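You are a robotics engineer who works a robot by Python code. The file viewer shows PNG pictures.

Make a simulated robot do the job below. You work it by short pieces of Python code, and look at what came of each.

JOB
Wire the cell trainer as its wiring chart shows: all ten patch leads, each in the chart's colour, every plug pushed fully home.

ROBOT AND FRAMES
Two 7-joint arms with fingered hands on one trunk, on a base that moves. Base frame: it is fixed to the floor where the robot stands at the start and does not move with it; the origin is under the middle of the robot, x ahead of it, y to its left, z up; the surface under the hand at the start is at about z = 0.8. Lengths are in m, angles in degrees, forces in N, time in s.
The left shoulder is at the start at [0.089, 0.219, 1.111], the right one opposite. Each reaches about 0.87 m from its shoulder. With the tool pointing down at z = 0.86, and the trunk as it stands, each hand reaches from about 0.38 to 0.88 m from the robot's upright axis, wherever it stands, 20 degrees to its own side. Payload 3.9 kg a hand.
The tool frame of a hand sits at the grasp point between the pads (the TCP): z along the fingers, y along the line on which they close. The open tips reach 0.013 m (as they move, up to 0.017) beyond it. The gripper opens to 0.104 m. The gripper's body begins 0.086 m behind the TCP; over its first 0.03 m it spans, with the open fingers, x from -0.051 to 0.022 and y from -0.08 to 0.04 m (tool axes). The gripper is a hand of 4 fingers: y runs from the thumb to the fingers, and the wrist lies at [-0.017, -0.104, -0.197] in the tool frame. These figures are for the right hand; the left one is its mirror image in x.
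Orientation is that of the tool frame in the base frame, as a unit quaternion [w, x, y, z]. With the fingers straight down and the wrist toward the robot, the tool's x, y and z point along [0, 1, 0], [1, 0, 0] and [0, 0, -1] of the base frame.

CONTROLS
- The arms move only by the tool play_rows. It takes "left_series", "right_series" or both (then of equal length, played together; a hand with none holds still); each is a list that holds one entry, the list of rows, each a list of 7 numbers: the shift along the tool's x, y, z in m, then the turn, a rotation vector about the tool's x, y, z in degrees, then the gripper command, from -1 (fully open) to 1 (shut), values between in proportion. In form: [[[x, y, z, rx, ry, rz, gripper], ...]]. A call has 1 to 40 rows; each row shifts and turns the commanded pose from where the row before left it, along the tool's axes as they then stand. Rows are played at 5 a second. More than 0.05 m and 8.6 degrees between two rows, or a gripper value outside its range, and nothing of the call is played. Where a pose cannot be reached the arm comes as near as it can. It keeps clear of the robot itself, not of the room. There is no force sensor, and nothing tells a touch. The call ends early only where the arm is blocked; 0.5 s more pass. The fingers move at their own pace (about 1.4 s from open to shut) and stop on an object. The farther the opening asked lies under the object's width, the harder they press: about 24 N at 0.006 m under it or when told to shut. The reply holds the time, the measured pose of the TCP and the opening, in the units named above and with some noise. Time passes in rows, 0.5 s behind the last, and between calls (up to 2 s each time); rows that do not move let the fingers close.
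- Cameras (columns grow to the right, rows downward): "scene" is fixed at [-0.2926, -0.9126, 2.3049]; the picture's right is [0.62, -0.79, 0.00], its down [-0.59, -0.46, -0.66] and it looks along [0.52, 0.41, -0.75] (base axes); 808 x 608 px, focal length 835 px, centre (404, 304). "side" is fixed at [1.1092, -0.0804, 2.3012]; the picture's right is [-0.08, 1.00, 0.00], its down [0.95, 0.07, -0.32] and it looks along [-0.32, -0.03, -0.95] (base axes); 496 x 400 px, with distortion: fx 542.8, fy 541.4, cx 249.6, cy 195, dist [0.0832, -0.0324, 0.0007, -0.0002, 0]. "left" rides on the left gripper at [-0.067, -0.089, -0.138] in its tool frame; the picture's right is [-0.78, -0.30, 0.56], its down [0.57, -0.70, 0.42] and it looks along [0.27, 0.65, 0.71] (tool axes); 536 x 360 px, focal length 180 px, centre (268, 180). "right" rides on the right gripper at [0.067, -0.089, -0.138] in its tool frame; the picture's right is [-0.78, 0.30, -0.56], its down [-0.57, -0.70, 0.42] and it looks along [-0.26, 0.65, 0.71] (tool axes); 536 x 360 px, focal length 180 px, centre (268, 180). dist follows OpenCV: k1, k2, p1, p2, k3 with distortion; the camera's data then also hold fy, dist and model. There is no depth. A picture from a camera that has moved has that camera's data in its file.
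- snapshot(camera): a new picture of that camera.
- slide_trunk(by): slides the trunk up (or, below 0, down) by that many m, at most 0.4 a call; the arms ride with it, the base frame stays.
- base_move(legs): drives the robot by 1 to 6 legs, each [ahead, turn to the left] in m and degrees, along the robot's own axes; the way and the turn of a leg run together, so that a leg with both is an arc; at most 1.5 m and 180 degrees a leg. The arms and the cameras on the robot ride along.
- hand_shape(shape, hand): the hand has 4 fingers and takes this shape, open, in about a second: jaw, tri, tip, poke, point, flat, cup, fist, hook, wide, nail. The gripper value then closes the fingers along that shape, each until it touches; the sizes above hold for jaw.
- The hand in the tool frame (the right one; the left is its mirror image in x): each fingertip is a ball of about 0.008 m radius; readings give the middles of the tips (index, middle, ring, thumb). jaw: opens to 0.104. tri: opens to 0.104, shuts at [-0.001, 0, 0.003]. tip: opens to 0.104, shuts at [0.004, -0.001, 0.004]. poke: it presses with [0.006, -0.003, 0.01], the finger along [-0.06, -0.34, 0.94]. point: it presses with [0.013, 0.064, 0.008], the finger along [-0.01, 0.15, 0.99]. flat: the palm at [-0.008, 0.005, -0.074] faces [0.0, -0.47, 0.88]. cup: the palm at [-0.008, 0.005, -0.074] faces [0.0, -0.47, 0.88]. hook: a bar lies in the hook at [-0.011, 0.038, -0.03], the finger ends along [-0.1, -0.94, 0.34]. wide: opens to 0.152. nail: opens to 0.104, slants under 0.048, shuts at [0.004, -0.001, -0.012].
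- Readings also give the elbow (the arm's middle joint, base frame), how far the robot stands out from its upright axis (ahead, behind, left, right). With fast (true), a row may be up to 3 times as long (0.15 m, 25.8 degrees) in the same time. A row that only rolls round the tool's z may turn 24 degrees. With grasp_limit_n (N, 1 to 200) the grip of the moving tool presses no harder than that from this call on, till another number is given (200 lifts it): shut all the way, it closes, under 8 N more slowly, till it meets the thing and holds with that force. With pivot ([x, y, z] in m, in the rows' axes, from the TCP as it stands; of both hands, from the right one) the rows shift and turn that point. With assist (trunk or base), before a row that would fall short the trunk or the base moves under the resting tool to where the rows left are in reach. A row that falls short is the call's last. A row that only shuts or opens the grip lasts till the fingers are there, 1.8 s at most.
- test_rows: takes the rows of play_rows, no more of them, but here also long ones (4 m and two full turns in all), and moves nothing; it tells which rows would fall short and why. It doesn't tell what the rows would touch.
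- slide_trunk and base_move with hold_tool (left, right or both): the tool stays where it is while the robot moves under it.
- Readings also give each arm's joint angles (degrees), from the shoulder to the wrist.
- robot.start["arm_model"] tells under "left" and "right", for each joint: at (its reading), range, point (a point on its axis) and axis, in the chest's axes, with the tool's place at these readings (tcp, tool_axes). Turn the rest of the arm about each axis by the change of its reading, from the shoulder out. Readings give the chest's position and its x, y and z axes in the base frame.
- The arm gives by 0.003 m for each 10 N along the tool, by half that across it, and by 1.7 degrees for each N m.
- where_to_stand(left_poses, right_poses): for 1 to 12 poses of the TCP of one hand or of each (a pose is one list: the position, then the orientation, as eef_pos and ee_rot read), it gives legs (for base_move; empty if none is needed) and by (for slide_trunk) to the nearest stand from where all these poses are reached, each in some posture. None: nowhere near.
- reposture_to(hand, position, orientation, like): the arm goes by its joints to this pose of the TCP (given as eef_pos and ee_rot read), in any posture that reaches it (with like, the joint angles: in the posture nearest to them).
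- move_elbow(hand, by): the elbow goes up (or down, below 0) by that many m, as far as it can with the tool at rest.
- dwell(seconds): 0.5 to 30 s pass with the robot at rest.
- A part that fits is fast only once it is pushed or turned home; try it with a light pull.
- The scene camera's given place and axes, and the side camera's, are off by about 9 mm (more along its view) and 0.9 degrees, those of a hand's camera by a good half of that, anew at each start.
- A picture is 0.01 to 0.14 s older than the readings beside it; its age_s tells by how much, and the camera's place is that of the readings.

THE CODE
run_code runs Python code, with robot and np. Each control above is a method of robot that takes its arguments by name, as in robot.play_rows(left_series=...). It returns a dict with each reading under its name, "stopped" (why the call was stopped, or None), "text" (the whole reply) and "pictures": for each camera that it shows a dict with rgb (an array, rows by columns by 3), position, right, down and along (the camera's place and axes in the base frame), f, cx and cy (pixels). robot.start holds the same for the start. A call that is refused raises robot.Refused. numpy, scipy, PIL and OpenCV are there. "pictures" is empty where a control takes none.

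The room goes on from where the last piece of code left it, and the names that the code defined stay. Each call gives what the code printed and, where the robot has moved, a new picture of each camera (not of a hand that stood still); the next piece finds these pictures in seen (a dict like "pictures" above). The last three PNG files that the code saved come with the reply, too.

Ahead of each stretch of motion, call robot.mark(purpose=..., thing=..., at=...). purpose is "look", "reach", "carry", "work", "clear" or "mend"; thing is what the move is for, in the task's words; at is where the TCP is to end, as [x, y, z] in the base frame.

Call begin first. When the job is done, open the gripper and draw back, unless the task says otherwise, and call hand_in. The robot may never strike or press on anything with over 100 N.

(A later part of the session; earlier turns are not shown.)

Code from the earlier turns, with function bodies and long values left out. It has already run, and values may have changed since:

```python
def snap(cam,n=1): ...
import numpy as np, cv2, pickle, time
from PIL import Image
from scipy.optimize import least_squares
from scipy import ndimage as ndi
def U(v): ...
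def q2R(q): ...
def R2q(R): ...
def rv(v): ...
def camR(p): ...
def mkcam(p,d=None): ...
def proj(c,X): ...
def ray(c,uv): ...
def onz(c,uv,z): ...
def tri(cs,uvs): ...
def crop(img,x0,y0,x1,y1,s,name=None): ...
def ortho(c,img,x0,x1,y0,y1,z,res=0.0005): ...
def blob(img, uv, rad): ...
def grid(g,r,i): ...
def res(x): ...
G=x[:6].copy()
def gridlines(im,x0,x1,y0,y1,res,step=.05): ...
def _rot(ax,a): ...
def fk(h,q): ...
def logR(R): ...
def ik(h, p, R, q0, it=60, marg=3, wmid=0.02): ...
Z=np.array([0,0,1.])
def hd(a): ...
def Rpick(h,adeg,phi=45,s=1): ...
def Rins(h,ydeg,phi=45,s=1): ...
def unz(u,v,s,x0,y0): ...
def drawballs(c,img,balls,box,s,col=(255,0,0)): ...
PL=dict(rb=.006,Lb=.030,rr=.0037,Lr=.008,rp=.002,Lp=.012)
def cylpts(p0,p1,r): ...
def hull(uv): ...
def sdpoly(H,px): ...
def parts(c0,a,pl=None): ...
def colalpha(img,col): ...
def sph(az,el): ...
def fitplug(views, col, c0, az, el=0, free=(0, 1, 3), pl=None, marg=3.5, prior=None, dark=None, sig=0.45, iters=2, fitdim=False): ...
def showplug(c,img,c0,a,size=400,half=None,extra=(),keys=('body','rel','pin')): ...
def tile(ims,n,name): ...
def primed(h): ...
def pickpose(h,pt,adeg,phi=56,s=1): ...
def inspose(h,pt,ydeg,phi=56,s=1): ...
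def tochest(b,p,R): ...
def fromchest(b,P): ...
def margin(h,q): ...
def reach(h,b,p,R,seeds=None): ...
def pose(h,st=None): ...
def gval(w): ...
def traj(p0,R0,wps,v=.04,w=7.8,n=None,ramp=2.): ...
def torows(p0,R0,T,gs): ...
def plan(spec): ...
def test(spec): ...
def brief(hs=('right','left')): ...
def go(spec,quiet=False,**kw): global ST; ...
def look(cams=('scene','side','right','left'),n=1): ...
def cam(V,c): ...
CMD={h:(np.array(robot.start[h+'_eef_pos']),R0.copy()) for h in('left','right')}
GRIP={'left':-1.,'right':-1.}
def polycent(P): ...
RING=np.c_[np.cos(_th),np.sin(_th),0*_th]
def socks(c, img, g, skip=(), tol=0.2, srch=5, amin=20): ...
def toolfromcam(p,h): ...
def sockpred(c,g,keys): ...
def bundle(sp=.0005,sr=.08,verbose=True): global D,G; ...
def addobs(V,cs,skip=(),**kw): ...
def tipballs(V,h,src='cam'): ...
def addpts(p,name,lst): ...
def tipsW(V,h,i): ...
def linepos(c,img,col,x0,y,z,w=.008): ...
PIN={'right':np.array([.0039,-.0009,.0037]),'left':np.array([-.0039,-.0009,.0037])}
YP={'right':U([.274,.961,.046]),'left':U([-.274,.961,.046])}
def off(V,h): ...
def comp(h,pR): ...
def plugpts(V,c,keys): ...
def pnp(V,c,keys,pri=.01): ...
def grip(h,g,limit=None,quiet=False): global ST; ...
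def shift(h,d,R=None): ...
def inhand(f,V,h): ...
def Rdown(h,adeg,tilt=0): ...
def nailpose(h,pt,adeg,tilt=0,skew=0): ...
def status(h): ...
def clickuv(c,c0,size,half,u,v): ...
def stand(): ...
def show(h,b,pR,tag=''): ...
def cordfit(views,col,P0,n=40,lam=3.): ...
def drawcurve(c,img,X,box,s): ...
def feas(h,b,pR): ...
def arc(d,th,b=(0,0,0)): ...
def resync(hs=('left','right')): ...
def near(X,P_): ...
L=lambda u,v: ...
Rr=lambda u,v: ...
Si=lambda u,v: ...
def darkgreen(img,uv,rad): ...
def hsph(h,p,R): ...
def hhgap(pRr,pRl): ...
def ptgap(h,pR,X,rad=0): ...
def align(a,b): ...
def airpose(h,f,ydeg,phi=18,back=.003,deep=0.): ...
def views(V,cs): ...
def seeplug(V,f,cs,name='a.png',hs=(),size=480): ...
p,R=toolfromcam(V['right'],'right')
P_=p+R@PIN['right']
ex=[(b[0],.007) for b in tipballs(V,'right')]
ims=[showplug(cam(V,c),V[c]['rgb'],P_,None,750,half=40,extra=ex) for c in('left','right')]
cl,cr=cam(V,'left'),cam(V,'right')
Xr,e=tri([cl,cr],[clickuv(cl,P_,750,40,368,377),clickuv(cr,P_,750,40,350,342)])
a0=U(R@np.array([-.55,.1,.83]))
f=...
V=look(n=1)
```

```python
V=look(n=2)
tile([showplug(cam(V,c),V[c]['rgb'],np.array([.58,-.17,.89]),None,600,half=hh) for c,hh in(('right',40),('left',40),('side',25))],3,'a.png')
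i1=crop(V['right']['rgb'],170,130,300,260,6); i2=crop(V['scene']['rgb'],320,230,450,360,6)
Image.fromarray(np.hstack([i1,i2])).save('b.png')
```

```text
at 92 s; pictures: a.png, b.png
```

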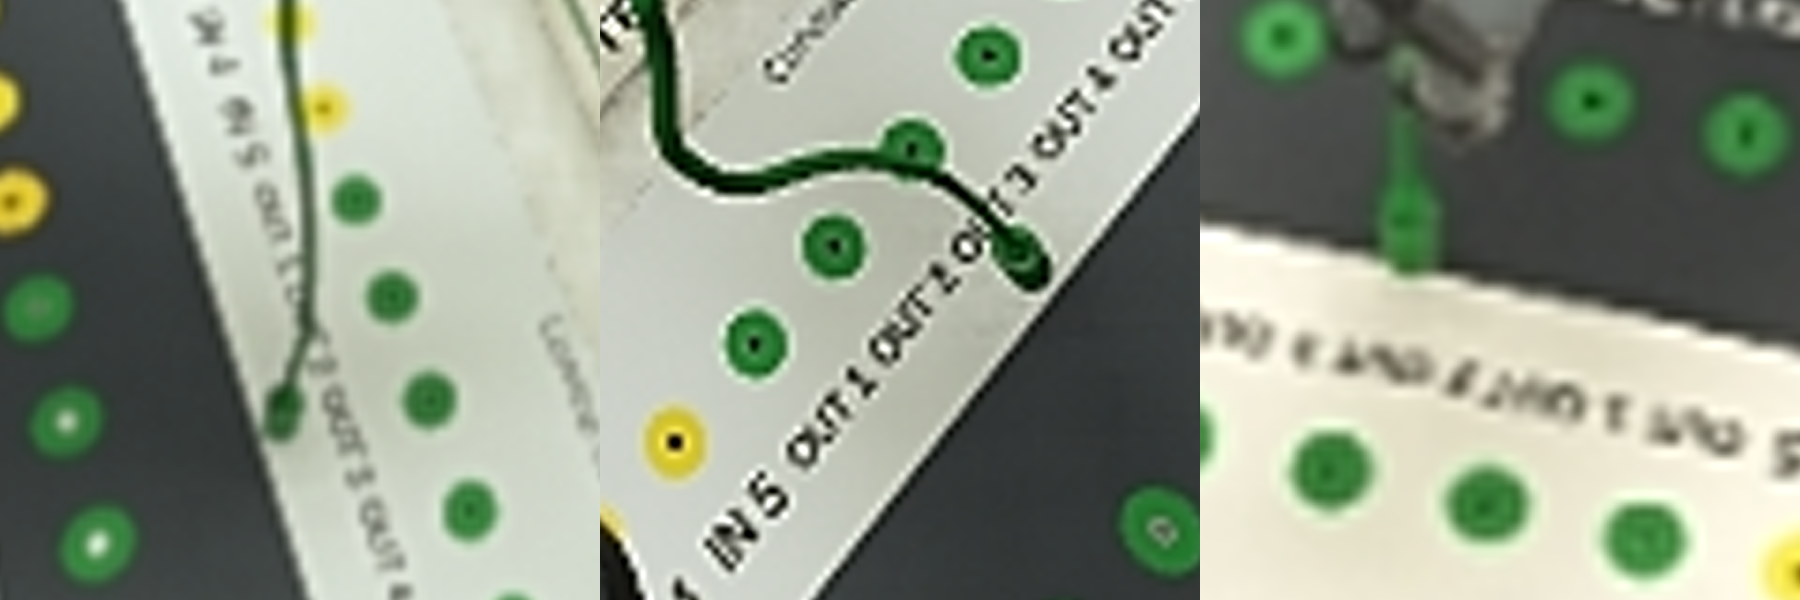

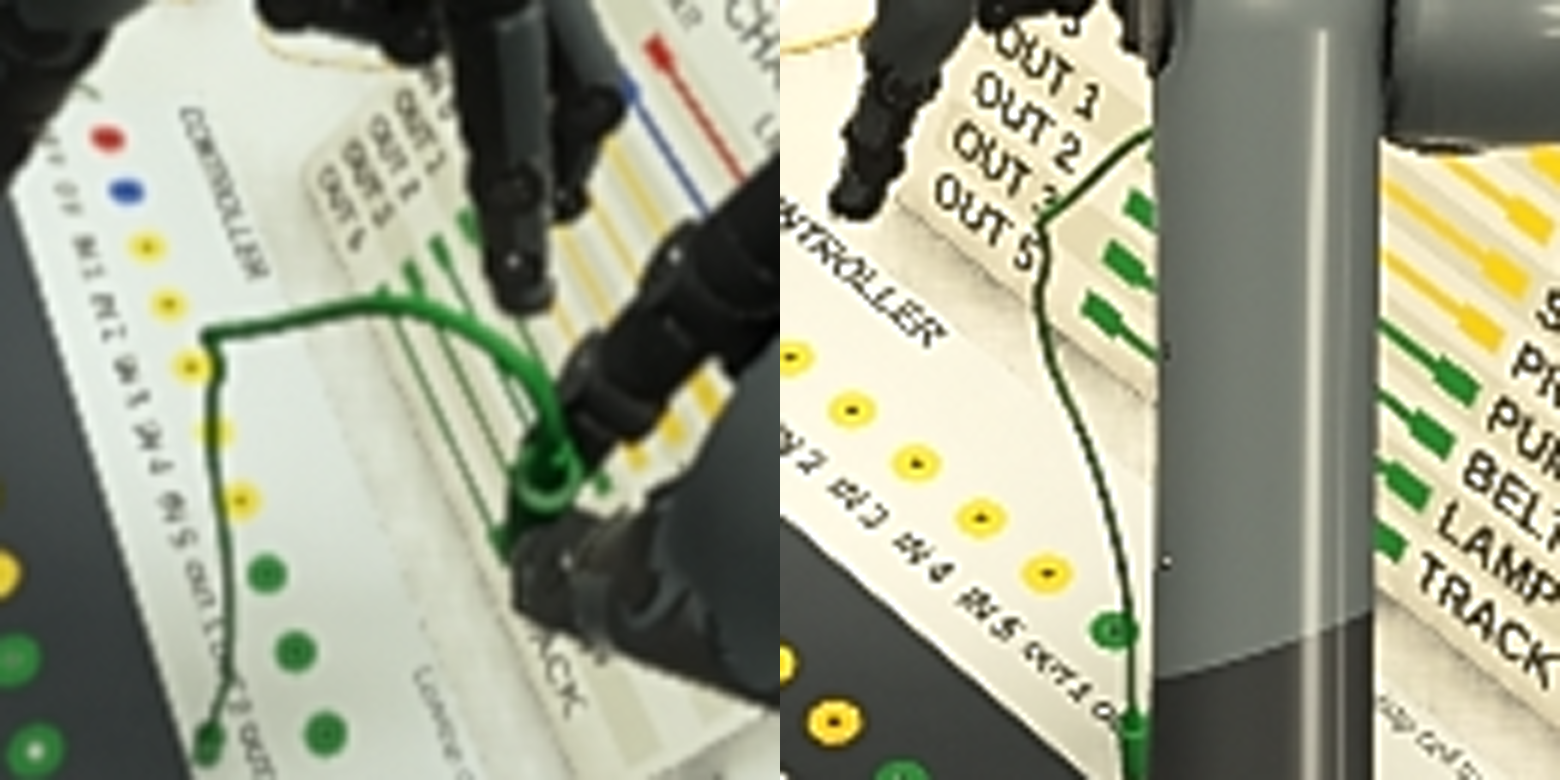

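```python
c0=np.array([.58,-.17,.89]); cr,cl,ci=[cam(V,c) for c in('right','left','side')]
X,e=tri([cr,cl,ci],[clickuv(cr,c0,600,40,282,412),clickuv(cl,c0,600,40,425,262),clickuv(ci,c0,600,25,208,222)]); print(X,e)
def track(c,V,X,n=12,rad=14):
    uv=proj(cam(V,c),X); return np.array([darkgreen(robot.snapshot(camera=c)['pictures'][c]['rgb'],uv,rad) for i in range(n)])
t=track('left',V,X,rad=12); print(t.round(1).tolist())
f=fitplug(views(V,('right','left')),'g',X,-100,-85,free=(0,1,2,3,4),marg=2.5); print(f)
seeplug(V,f,('right','left','side'))
```

```text
[ 0.5603 -0.1958  0.8911] [array([0.05, 0.39]), array([-0.32,  0.06]), array([ 0.17, -0.19])]
[[347.5, 244.5], [347.2, 244.4], [347.3, 244.4], [347.5, 244.5], [347.5, 244.5], [347.5, 244.5], [347.5, 244.5], [347.5, 244.5], [347.5, 244.5], [347.5, 244.5], [347.2, 244.4], [347.5, 244.5]]
{'c': array([ 0.5604, -0.1965,  0.8982]), 'az': np.float64(-41.32319108773429), 'el': np.float64(-87.36526745365148), 'a': array([ 0.0345, -0.0304, -0.9989]), 'rms': np.float64(0.10360145395490435), 'col': 'g', 'rb': np.float64(0.0059), 'Lb': np.float64(0.0272)}
at 92 s; pictures: a.png
```

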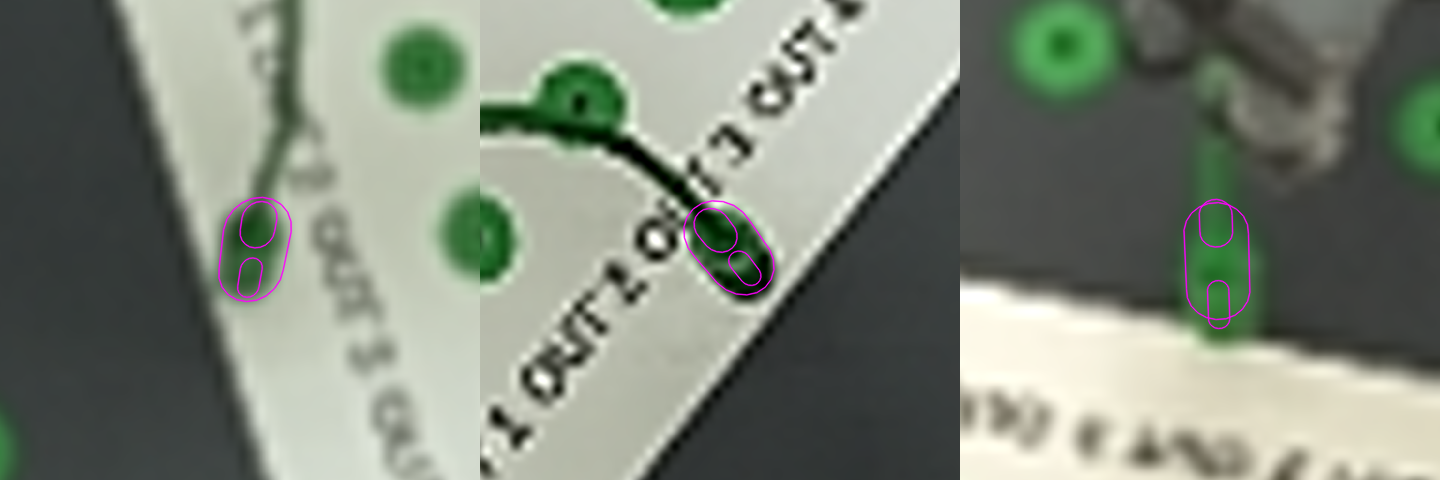

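```python
cs_=cam(V,'scene')
P0=[X+[0,0,.025]]
Rr=lambda u,v:unz(u,v,6,170,130); Sc=lambda u,v:unz(u-780,v,6,320,230); L=lambda u,v:clickuv(cl,c0,600,40,u-600,v)
for a,b in[((228,670),(990,212)),((228,560),(880,160)),((212,430),(760,183)),((205,335),(665,130))]:
    Y,e=tri([cr,cl],[Rr(*a),L(*b)]); print(Y,e); P0.append(Y)
XC=cordfit(views(V,('right','left','scene')),'g',P0,n=16); print(XC)
Image.fromarray(np.hstack([drawcurve(cr,V['right']['rgb'],XC,(170,150,270,270),7),drawcurve(cl,V['left']['rgb'],XC,(260,160,370,280),7),drawcurve(cs_,V['scene']['rgb'],XC,(340,240,400,360),7)])).save('a.png')
f=fitplug(views(V,('right','left')),'g',X,-100,-87,free=(0,1,3,4),marg=2.5); print(f)
from scipy.interpolate import interp1d
XCd=interp1d(np.arange(16),XC,axis=0)(np.linspace(0,15,60))
for psi in(-60,-45,-30,-10,10):
    print(psi,[(phi,ptgap('left',airpose('left',f,psi,phi),XCd[3:],.002)) for phi in(10,18,26,32)])
```

```text
[ 0.5571 -0.192   0.9676] [array([-2.37,  1.91]), array([-2.41, -0.79])]
[ 0.5566 -0.1808  1.0409] [array([-1.72,  1.53]), array([-1.76, -0.56])]
[ 0.5554 -0.1629  1.0859] [array([-2.44,  2.4 ]), array([-2.47, -0.77])]
[ 0.5519 -0.1595  1.1278] [array([-2.41,  2.58]), array([-2.43, -0.74])]
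[[ 0.5589 -0.1961  0.9171]
 [ 0.5584 -0.1937  0.93  ]
 [ 0.558  -0.1927  0.9432]
 [ 0.5576 -0.1926  0.9566]
 [ 0.5573 -0.1929  0.9701]
 [ 0.5571 -0.1932  0.9835]
 [ 0.5571 -0.1928  0.997 ]
 [ 0.5572 -0.1913  1.0102]
 [ 0.5577 -0.1883  1.0232]
 [ 0.5584 -0.1831  1.0358]
 [ 0.5593 -0.176   1.0483]
 [ 0.5601 -0.1687  1.0612]
 [ 0.5606 -0.1628  1.0753]
 [ 0.5605 -0.1601  1.0913]
 [ 0.5596 -0.1624  1.1097]
 [ 0.5575 -0.1713  1.1313]]
{'c': array([ 0.5615, -0.1966,  0.8911]), 'az': np.float64(-38.388845421335844), 'el': np.float64(-87.80083558954102), 'a': array([ 0.0301, -0.0238, -0.9993]), 'rms': np.float64(0.13253093378174588), 'col': 'g', 'rb': np.float64(0.0059), 'Lb': np.float64(0.0272)}
-60 [(10, (-0.0045, (24, 18))), (18, (0.008, (24, 18))), (26, (0.0187, (12, 0))), (32, (0.0202, (6, 0)))]
-45 [(10, (-0.005, (24, 18))), (18, (0.0075, (24, 18))), (26, (0.0182, (12, 0))), (32, (0.02, (6, 0)))]
-30 [(10, (-0.0055, (24, 18))), (18, (0.0071, (24, 18))), (26, (0.0176, (12, 0))), (32, (0.0199, (6, 0)))]
-10 [(10, (-0.006, (24, 18))), (18, (0.0065, (24, 17))), (26, (0.0169, (12, 0))), (32, (0.02, (12, 0)))]
10 [(10, (-0.0062, (24, 18))), (18, (0.006, (24, 17))), (26, (0.0164, (12, 0))), (32, (0.0194, (12, 0)))]
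at 92 s; pictures: a.png
```

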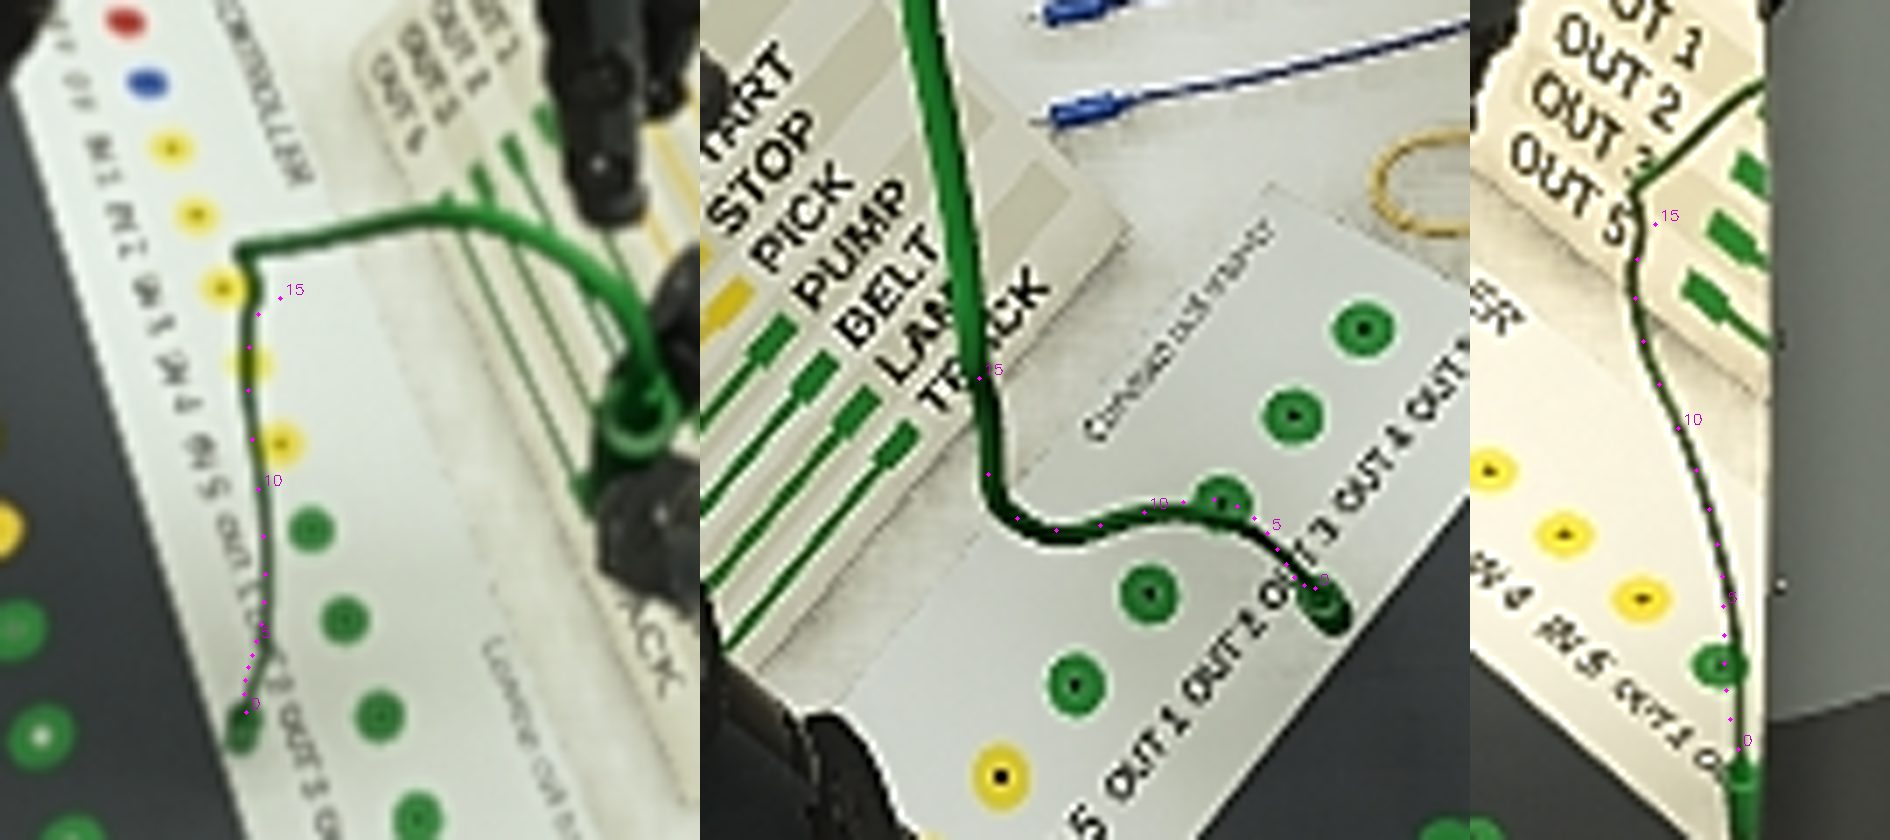

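```python
def setshape(h,s):
    m=1 if h=='right' else -1
    if s=='tri': PIN[h]=np.array([-.001*m,0,.004]); YP[h]=U([0,1,.04])
    else: PIN[h]=np.array([.0039*m,-.0009,.0037]); YP[h]=U([.274*m,.961,.046])
setshape('left','tri')
OFF={h:off(V,h) for h in CMD}
psi=-35
pR=airpose('left',f,psi,20,back=.003); side_=hd(psi+90)
sp={'left':dict(wps=[(np.array([.585,-.085,1.10]),rv([0,0,4])@CMD['left'][1]),comp('left',(pR[0]+side_*.055+[0,0,.04],pR[1])),comp('left',(pR[0]+side_*.028,pR[1]))+(.025,)],v=.04,g=gval(.032),gr=(.25,.251))}
pl=plan(sp); print([hhgap(CMD['right'],b)[0] for b in pl['left'][0]]); print([ptgap('left',b,XCd,.002)[0] for b in pl['left'][0]])
test(sp)
```

```text
[0.048, 0.083, 0.109, 0.118, 0.129, 0.148, 0.157, 0.165, 0.166, 0.167]
[0.0289, 0.0476, 0.061, 0.0571, 0.052, 0.0448, 0.0421, 0.0327, 0.0253, 0.0239]
10 rows: every row is in reach
left fingertips at the last pose, as now bent (base frame): [[0.617, -0.215, 0.904], [0.63, -0.199, 0.895], [0.594, -0.128, 0.938], [0.527, -0.139, 0.893]]
at 92 s; pictures: scene, right, side
```

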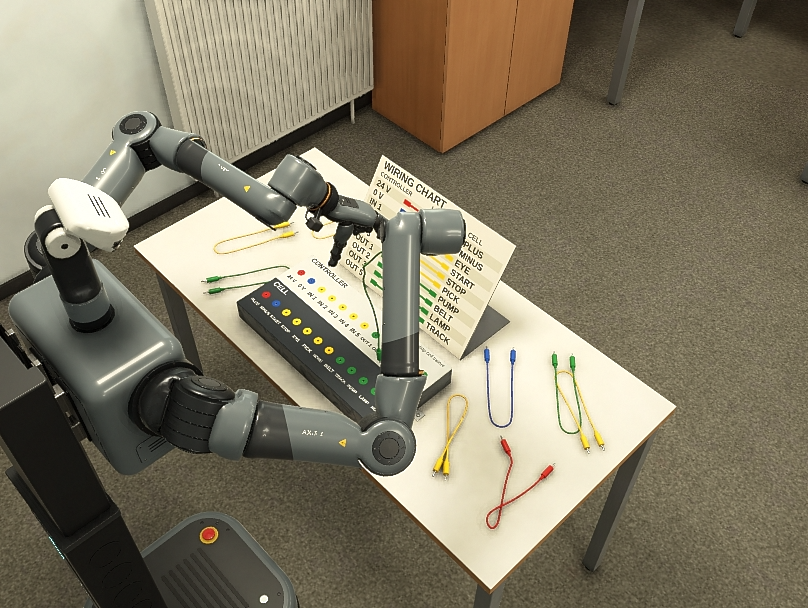

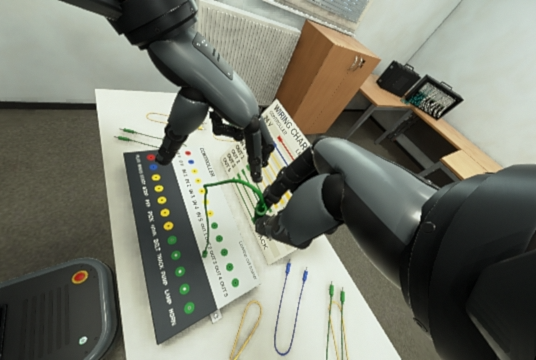

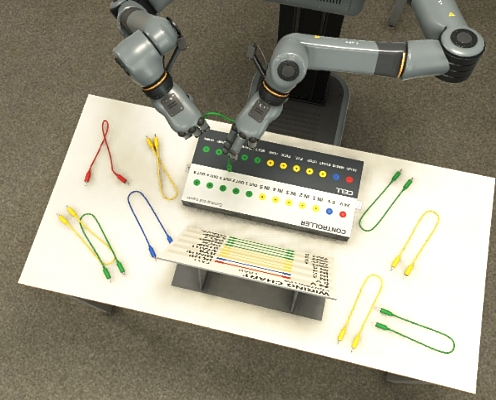

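```python
r=go(sp)
V=look(n=1); OFF['left']=off(V,'left'); print(OFF['left'][0]*1e3)
addobs(V,['left'],tol=.2,srch=4)
f=fitplug(views(V,('right','left')),'g',f['c'],f['az'],f['el'],free=(0,1,2,3,4),marg=2.5); print(f)
seeplug(V,f,('left','right','scene','side'),hs=['left'])
```

```text
10 rows
left pos [ 0.5764 -0.1708  0.8997] err mm [-0.8  2.1  1.9] deg [ 0.05 -0.14  0.02] w 0.0291 q [61.5, 40.2, -82.4, 102.2, 34.3, -37.6, 76.6] el [0.42 0.29 1.14]
   tips [[-0.0088, 0.0229, 0.0039], [0.0108, 0.0226, 0.0042], [0.0297, -0.0069, -0.0535], [0.0002, -0.0233, 0.0025]]
clock 94.5 chest [0.0368, 0.0032, 1.2253] base [0.0385, 0.0021, -8.2]
[-0.7354  1.5782  0.9095]
left 11 area 0.93 off [-1.35  0.82]
{'c': array([ 0.5583, -0.2007,  0.8889]), 'az': np.float64(-36.97641344837892), 'el': np.float64(-84.70009650379713), 'a': array([ 0.0738, -0.0556, -0.9957]), 'rms': np.float64(0.15003296903310925), 'col': 'g', 'rb': np.float64(0.0059), 'Lb': np.float64(0.0272)}
at 94 s; pictures: scene, left, side, a.png
```

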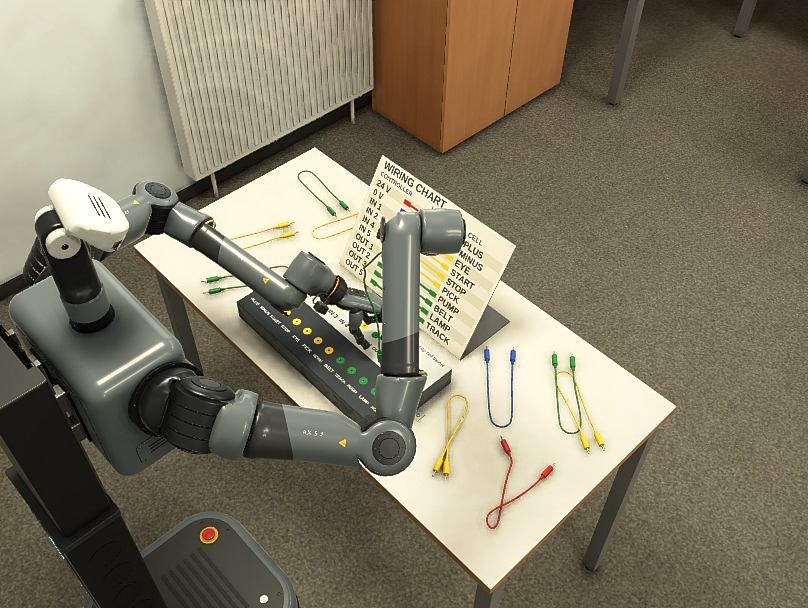

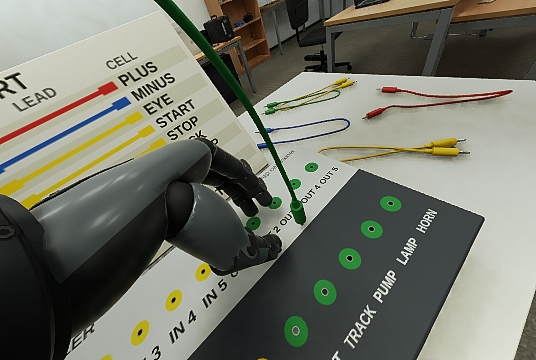

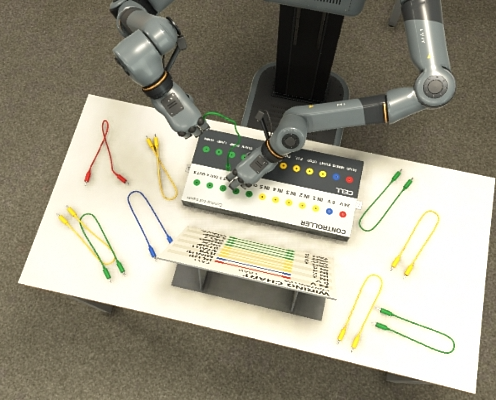

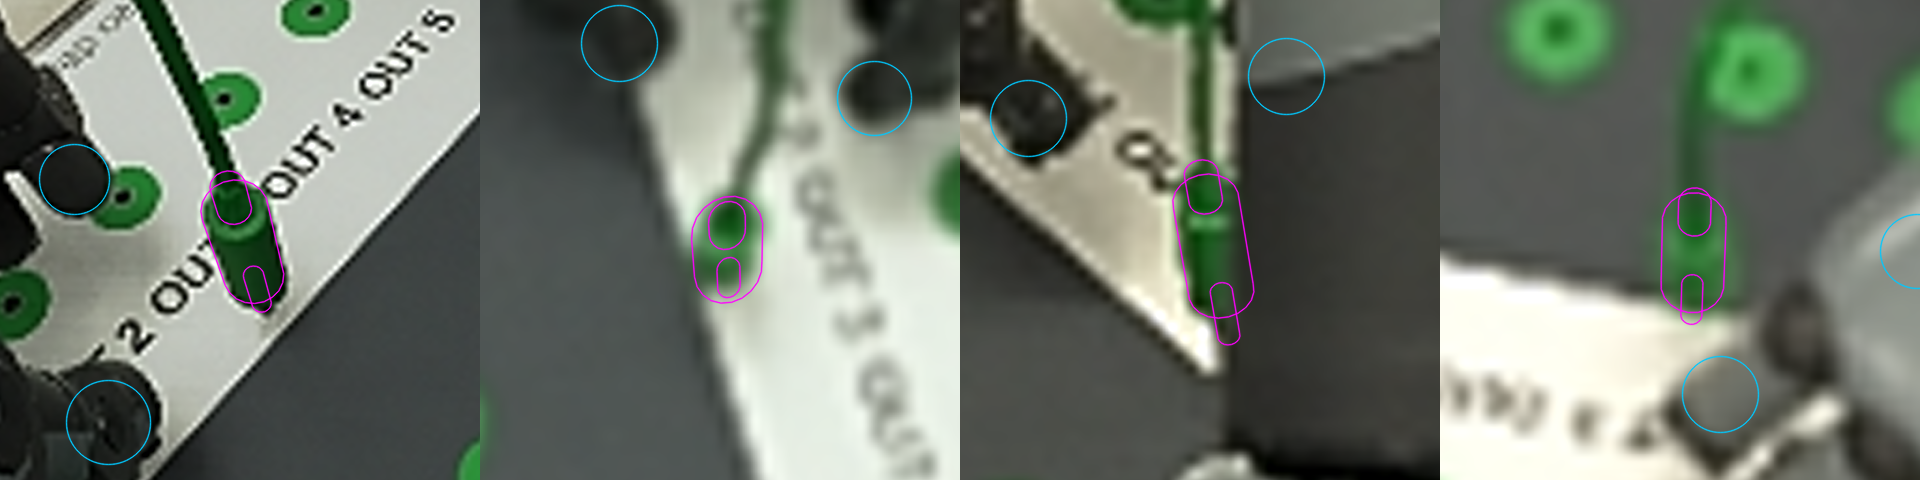

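```python
lib8=r'''
_rawalpha=colalpha
def nalpha(img,col): return 100*_rawalpha(img,col)/(img.max(2)+12.)
def fitplug(views,col,c0,az,el=0,free=(0,1,3),pl=None,marg=3.,prior=None,dark=None,sig=.5,iters=2,fitdim=False,masks=None,lev=None):
    # axis is varied by two small angles, so upright plugs are no special case
    pl=pl or PL; c0=np.array(c0,float); a=sph(np.radians(az),np.radians(el)); free=list(free)
    lev=lev or (.85 if col=='y' else .65)
    AL=[nalpha(img,col) for c,img in views]
    for it in range(iters):
        e1=np.cross(Z,a); e1=U(e1) if np.linalg.norm(e1)>1e-6 else np.array([0,1.,0]); e2=np.cross(a,e1); dat=[]
        for j,(c,img) in enumerate(views):
            P_=parts(c0,a,pl); Hb=hull(proj(c,np.r_[cylpts(*P_['body']),cylpts(*P_['rel'])]))
            lo=np.maximum(np.floor(Hb.min(0)-marg-1).astype(int),0); hi=np.minimum(np.ceil(Hb.max(0)+marg+1).astype(int),[img.shape[1]-1,img.shape[0]-1])
            if (hi<=lo).any(): continue
            uu,vv=np.meshgrid(np.arange(lo[0],hi[0]+1),np.arange(lo[1],hi[1]+1)); px=np.c_[uu.ravel(),vv.ravel()].astype(float)
            sd=sdpoly(Hb,px); px=px[sd<marg]; sd=sd[sd<marg]; ii=(px[:,1].astype(int),px[:,0].astype(int))
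            al=AL[j][ii]; w=np.ones(len(px)); bg=np.percentile(al[sd>marg*.55],40); fg=np.percentile(al,88)
            al=np.clip((al-bg)/(lev*(fg-bg)),0,1)
            if dark is not None:
                dk=(img.max(2)<dark)&(AL[j]<bg+.25*(fg-bg)); dk=ndi.binary_dilation(ndi.binary_opening(dk),iterations=1); w[dk[ii]]=0
            if masks is not None and masks[j] is not None: w[masks[j][ii]]=0
            dat.append((c,px[w>0],al[w>0]))
        def un(v):
            y=np.zeros(5); y[free]=v-1; return c0+y[:3]*.001,U(a+.05*(y[3]*e1+y[4]*e2))
        def f(v):
            cc,aa=un(v); P_=parts(cc,aa,pl); out=[]
            for c,px,al in dat:
                sd=np.min([sdpoly(hull(proj(c,cylpts(*P_[k]))),px) for k in('body','rel','cord')],0)
                out.append(1/(1+np.exp(np.clip(sd/sig,-30,30)))-al)
            if prior: out.append(np.atleast_1d(prior(cc,aa)))
            return np.concatenate(out)
        s=least_squares(f,np.ones(len(free)),diff_step=.02,loss='soft_l1',f_scale=.3); c0,a=un(s.x)
    return dict(c=c0,az=round(float(np.degrees(np.arctan2(a[1],a[0]))),2),el=round(float(np.degrees(np.arcsin(a[2]))),2),a=a,rms=round(float(np.sqrt(np.mean(s.fun**2))),3),col=col)
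def refit(V,cs,f,**kw):
    kw.setdefault('free',(0,1,2,3,4)); return fitplug(views(V,cs),f['col'],f['c'],f['az'],f['el'],**kw)
def ringmask(c,img,grow=1.):
    m=np.zeros(img.shape[:2],np.uint8)
    for r in(0,1):
        for i in range(12):
            X=grid(G,r,i)
            if ((X-c['t'])@c['R'])[2]>.03: cv2.fillConvexPoly(m,np.round(proj(c,X+RING*.0105)*8).astype(np.int32),1,shift=3)
    return ndi.binary_dilation(m>0,iterations=int(grow)) if grow else m>0
'''
open('lib8.py','w').write(lib8); exec(lib8)
V=look(n=1)
f=refit(V,('left','right','side'),f); print(f)
pR=airpose('left',f,psi,20,back=.003)
r=go({'left':dict(wps=[comp('left',pR)],v=.012)})
V=look(n=1)
def tipballs(V,h,src='cam'):
    st=V[h]['st'] if 'st' in V[h] else robot.start
    p,R=toolfromcam(V[h],h); idx=[0,3,1] if st[h+'_shape']=='tri' else [0,3]
    return [(p+R@np.array(t),.008) for t in np.array(st[h+'_fingertips'])[idx]]
f=refit(V,('left','right'),f); print(f); inhand(f,V,'left')
seeplug(V,f,('left','right','scene'),hs=['left'],size=600)
```

```text
{'c': array([ 0.5575, -0.2003,  0.8887]), 'az': -39.66, 'el': -87.6, 'a': array([ 0.0322, -0.0267, -0.9991]), 'rms': 0.158, 'col': 'g'}
4 rows
left pos [ 0.5582 -0.2003  0.8942] err mm [ 0.   0.9 -0.6] deg [ 0.1   0.2  -0.16] w 0.0298 q [60.5, 35.2, -82.0, 100.4, 31.3, -40.1, 78.9] el [0.42 0.27 1.12]
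   tips [[-0.0088, 0.0229, 0.0039], [0.0117, 0.024, 0.0039], [0.0297, -0.0069, -0.0535], [-0.0002, -0.0237, 0.0028]]
clock 95.7 chest [0.0369, 0.0031, 1.2253] base [0.0385, 0.0021, -8.2]
{'c': array([ 0.5575, -0.1998,  0.8899]), 'az': -83.51, 'el': -88.35, 'a': array([ 0.0033, -0.0287, -0.9996]), 'rms': 0.151, 'col': 'g'}
in tool: c [ 0.5854 -1.2222  3.8583] a [ 0.3282 -0.0544  0.943 ] phi 19.4
  tip along -4.4 dist 25.5
  tip along -0.0 dist 22.5
  mid off [-4.4  0.7  1.6]
at 96 s; pictures: scene, left, side, a.png
```

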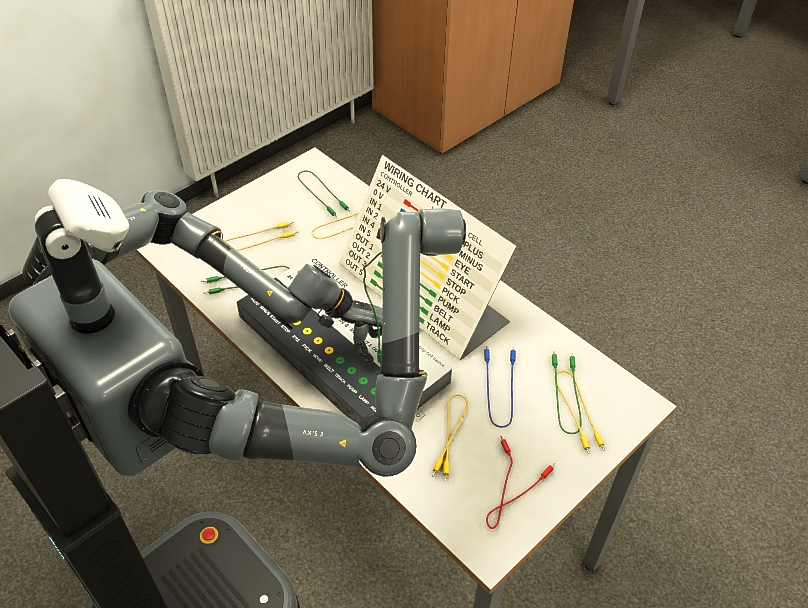

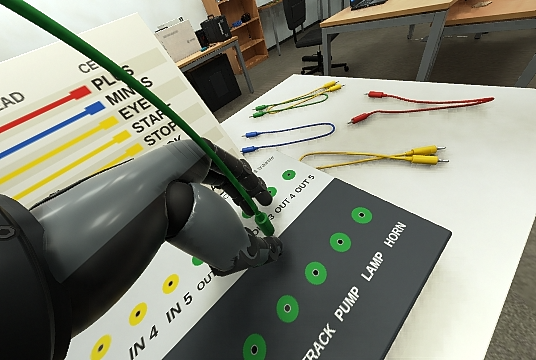

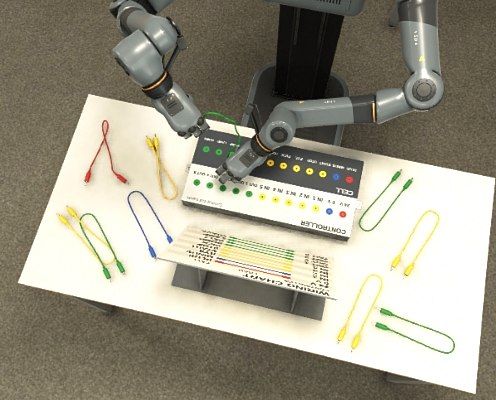

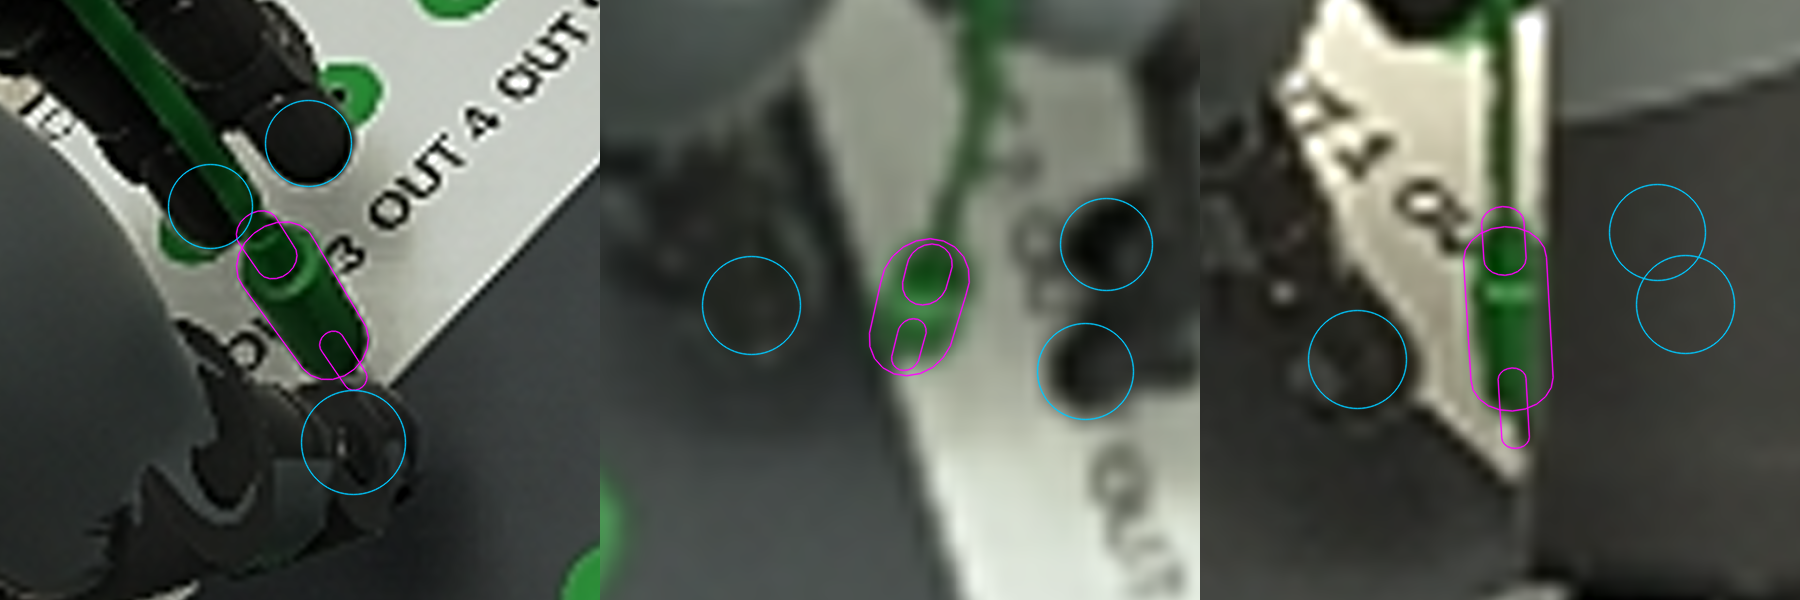

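```python
import os, time
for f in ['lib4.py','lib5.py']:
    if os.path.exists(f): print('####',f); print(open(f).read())
```

```text
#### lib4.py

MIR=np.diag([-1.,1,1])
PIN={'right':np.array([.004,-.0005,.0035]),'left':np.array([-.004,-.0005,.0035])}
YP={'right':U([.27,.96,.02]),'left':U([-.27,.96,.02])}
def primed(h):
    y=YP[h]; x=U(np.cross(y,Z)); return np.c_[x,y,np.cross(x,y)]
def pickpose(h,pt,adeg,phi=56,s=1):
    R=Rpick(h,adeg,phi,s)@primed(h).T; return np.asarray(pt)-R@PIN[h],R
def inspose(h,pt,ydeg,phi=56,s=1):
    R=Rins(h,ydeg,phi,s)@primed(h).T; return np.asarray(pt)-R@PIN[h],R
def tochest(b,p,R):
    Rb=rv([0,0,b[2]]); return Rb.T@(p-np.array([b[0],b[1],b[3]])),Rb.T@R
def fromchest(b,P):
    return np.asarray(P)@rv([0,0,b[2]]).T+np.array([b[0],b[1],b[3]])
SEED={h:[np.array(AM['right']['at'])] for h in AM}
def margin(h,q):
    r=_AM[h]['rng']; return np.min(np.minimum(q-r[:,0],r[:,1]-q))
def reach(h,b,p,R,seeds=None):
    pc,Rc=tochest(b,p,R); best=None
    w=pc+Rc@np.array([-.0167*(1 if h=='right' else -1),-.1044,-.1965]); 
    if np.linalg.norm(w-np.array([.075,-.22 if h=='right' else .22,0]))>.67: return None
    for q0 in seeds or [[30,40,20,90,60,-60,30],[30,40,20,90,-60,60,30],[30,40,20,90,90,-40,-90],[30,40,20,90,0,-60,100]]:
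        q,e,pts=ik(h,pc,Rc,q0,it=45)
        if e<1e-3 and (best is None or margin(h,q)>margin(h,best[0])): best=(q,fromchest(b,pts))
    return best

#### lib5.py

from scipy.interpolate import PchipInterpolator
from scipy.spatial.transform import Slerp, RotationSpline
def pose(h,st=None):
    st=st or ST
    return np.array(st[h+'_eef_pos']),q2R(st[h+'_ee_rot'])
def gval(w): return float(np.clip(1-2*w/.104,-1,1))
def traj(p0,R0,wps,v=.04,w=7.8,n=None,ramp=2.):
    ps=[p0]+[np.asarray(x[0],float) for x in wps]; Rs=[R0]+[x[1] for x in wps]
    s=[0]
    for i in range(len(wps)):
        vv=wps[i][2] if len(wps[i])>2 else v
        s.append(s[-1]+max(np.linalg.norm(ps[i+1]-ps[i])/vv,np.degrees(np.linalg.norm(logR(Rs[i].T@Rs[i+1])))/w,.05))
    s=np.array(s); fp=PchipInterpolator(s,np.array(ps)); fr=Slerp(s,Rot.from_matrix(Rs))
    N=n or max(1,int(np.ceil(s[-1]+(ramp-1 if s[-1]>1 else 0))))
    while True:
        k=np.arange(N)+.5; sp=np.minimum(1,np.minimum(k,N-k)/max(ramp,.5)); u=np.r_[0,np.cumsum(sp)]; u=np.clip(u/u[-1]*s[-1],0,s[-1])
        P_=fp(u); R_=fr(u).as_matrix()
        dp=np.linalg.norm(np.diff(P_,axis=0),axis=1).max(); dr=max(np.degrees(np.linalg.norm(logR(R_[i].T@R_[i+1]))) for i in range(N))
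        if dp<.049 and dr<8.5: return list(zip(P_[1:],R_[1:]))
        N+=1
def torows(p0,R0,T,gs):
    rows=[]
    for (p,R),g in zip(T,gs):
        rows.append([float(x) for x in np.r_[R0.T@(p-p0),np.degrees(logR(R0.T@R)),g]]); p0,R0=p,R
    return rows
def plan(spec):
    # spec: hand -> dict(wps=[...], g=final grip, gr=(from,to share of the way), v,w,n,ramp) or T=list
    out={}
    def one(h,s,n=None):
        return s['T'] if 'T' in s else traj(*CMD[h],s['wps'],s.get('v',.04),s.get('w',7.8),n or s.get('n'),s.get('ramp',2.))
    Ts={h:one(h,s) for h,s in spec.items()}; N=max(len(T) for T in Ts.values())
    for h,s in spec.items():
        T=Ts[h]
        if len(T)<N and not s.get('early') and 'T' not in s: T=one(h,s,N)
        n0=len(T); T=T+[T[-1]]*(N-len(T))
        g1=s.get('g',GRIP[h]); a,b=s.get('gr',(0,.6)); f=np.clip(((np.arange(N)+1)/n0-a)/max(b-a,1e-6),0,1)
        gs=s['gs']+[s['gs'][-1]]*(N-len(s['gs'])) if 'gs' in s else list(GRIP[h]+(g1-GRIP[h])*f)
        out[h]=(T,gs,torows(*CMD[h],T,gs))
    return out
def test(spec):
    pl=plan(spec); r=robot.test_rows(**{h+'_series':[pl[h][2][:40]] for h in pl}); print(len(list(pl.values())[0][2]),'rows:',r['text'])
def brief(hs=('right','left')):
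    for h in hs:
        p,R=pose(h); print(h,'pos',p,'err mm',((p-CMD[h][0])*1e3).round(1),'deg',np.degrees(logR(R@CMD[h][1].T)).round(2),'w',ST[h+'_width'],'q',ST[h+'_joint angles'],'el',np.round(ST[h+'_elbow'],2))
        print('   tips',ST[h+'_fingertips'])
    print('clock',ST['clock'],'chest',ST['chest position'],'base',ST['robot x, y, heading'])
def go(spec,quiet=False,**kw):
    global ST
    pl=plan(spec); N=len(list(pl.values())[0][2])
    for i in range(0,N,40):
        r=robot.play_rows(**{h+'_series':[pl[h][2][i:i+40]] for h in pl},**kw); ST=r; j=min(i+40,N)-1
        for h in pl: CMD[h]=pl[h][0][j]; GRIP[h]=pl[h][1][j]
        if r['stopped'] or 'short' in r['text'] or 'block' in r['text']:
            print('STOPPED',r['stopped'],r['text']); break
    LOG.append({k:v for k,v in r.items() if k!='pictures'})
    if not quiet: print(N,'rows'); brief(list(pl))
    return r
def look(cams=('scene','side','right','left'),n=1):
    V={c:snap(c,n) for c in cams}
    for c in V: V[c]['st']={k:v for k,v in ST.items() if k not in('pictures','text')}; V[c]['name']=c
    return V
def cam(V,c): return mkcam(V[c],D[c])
at 96 s; pictures: none, as the robot has not moved
```

```python
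V=look(n=2); brief()
print(f)
tile([cv2.resize(V['left']['rgb'],None,fx=1.6,fy=1.6),cv2.resize(V['right']['rgb'],None,fx=1.6,fy=1.6)],1,'a.png')
Image.fromarray(crop(V['scene']['rgb'],150,150,700,560,2)).save('b.png')
seeplug(V,f,['left','scene','side'],'c.png',hs=['left'])
```

```text
right pos [ 0.5766 -0.2456  1.1888] err mm [-1.4 -0.6 -1.2] deg [-0.13 -0.19  0.07] w 0.0029 q [50.3, 52.5, -11.1, 106.0, 87.8, -92.8, 11.9] el [ 0.26 -0.45  1.16]
   tips [[0.0079, 0.0069, 0.0056], [-0.011, -0.0015, -0.0573], [-0.0293, -0.0039, -0.065], [-0.0004, -0.0142, 0.0026]]
left pos [ 0.5582 -0.2003  0.8942] err mm [ 0.   0.9 -0.6] deg [ 0.1   0.2  -0.16] w 0.0298 q [60.5, 35.2, -82.0, 100.4, 31.3, -40.1, 78.9] el [0.42 0.27 1.12]
   tips [[-0.0088, 0.0229, 0.0039], [0.0117, 0.024, 0.0039], [0.0297, -0.0069, -0.0535], [-0.0002, -0.0237, 0.0028]]
clock 95.7 chest [0.0369, 0.0031, 1.2253] base [0.0385, 0.0021, -8.2]
lib5.py
Traceback (most recent call last):
  File "code75", line 5, in <module>
    seeplug(V,f,['left','scene','side'],'c.png',hs=['left'])
    ~~~~~~~^^^^^^^^^^^^^^^^^^^^^^^^^^^^^^^^^^^^^^^^^^^^^^^^^
TypeError: string indices must be integers, not 'str'
at 96 s; pictures: a.png, b.png
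```

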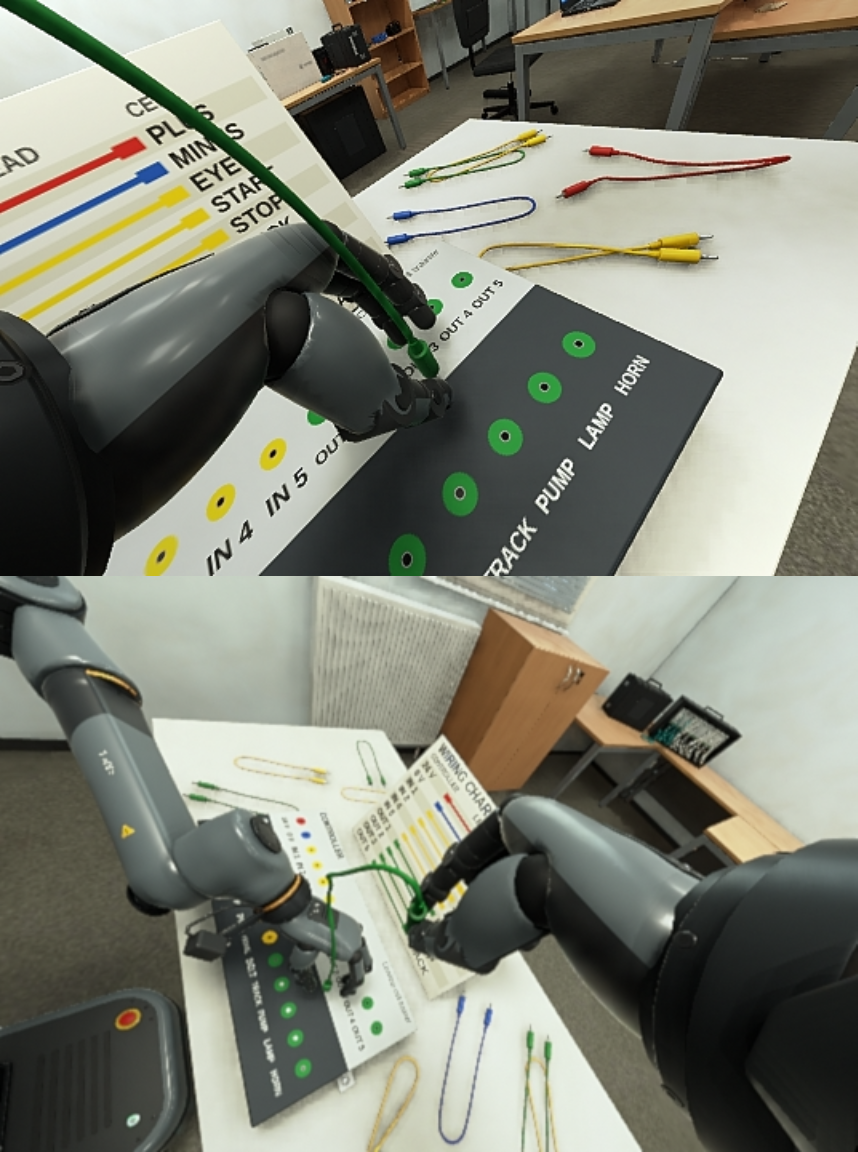

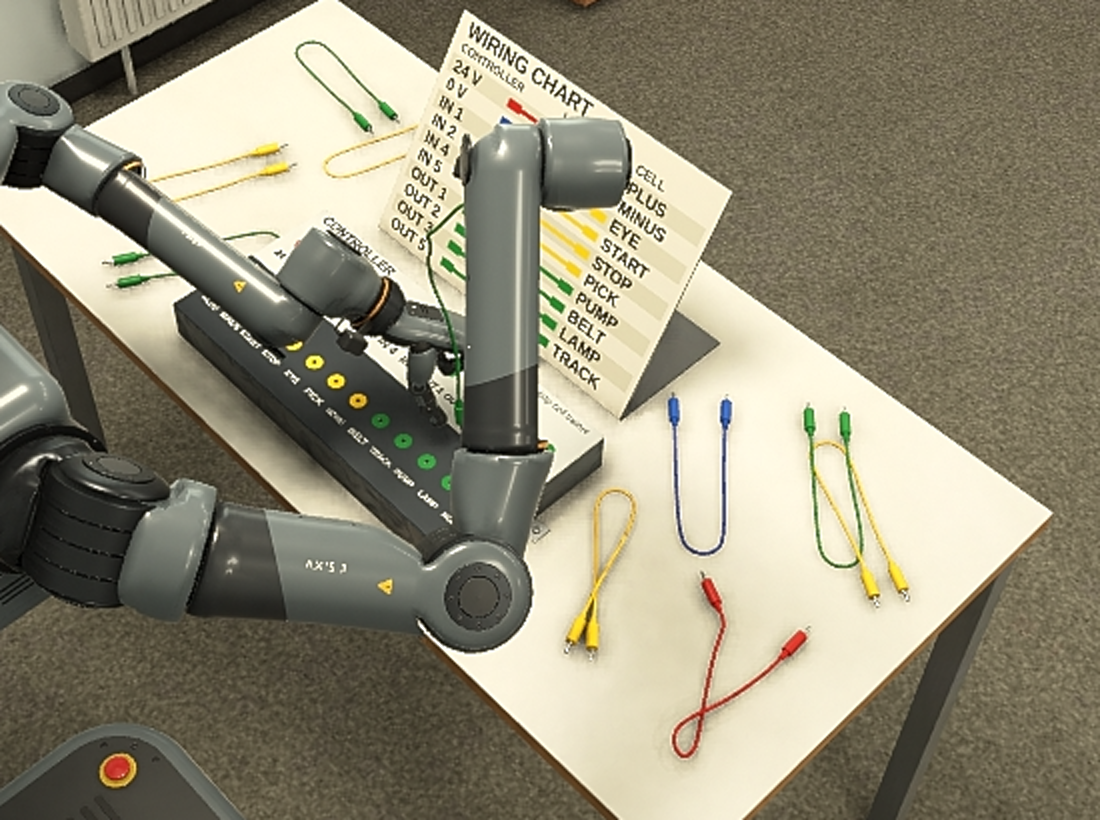

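```python
f=dict(c=np.array([.5575,-.200,.889]),az=0.,el=-89.,a=np.array([0,0,-1.]),col='g')
f=refit(V,['left','scene','right'],f,dark=60,masks=[ringmask(cam(V,c),V[c]['rgb']) for c in ['left','scene','right']],prior=lambda c,a:np.r_[(c-f['c'])/.004,(a-f['a'])/.1])
print(f); inhand(f,V,'left')
seeplug(V,f,['left','scene','right'],'c.png',hs=['left'])
```

```text
{'c': array([ 0.558 , -0.2   ,  0.8888]), 'az': -60.84, 'el': -88.57, 'a': array([ 0.0121, -0.0217, -0.9997]), 'rms': 0.127, 'col': 'g'}
in tool: c [ 1.0574 -0.7971  4.909 ] a [ 0.3384 -0.051   0.9396] phi 20.0
  tip along -5.5 dist 25.1
  tip along -1.2 dist 23.0
  mid off [-4.4  0.2  1.6]
at 96 s; pictures: c.png
```

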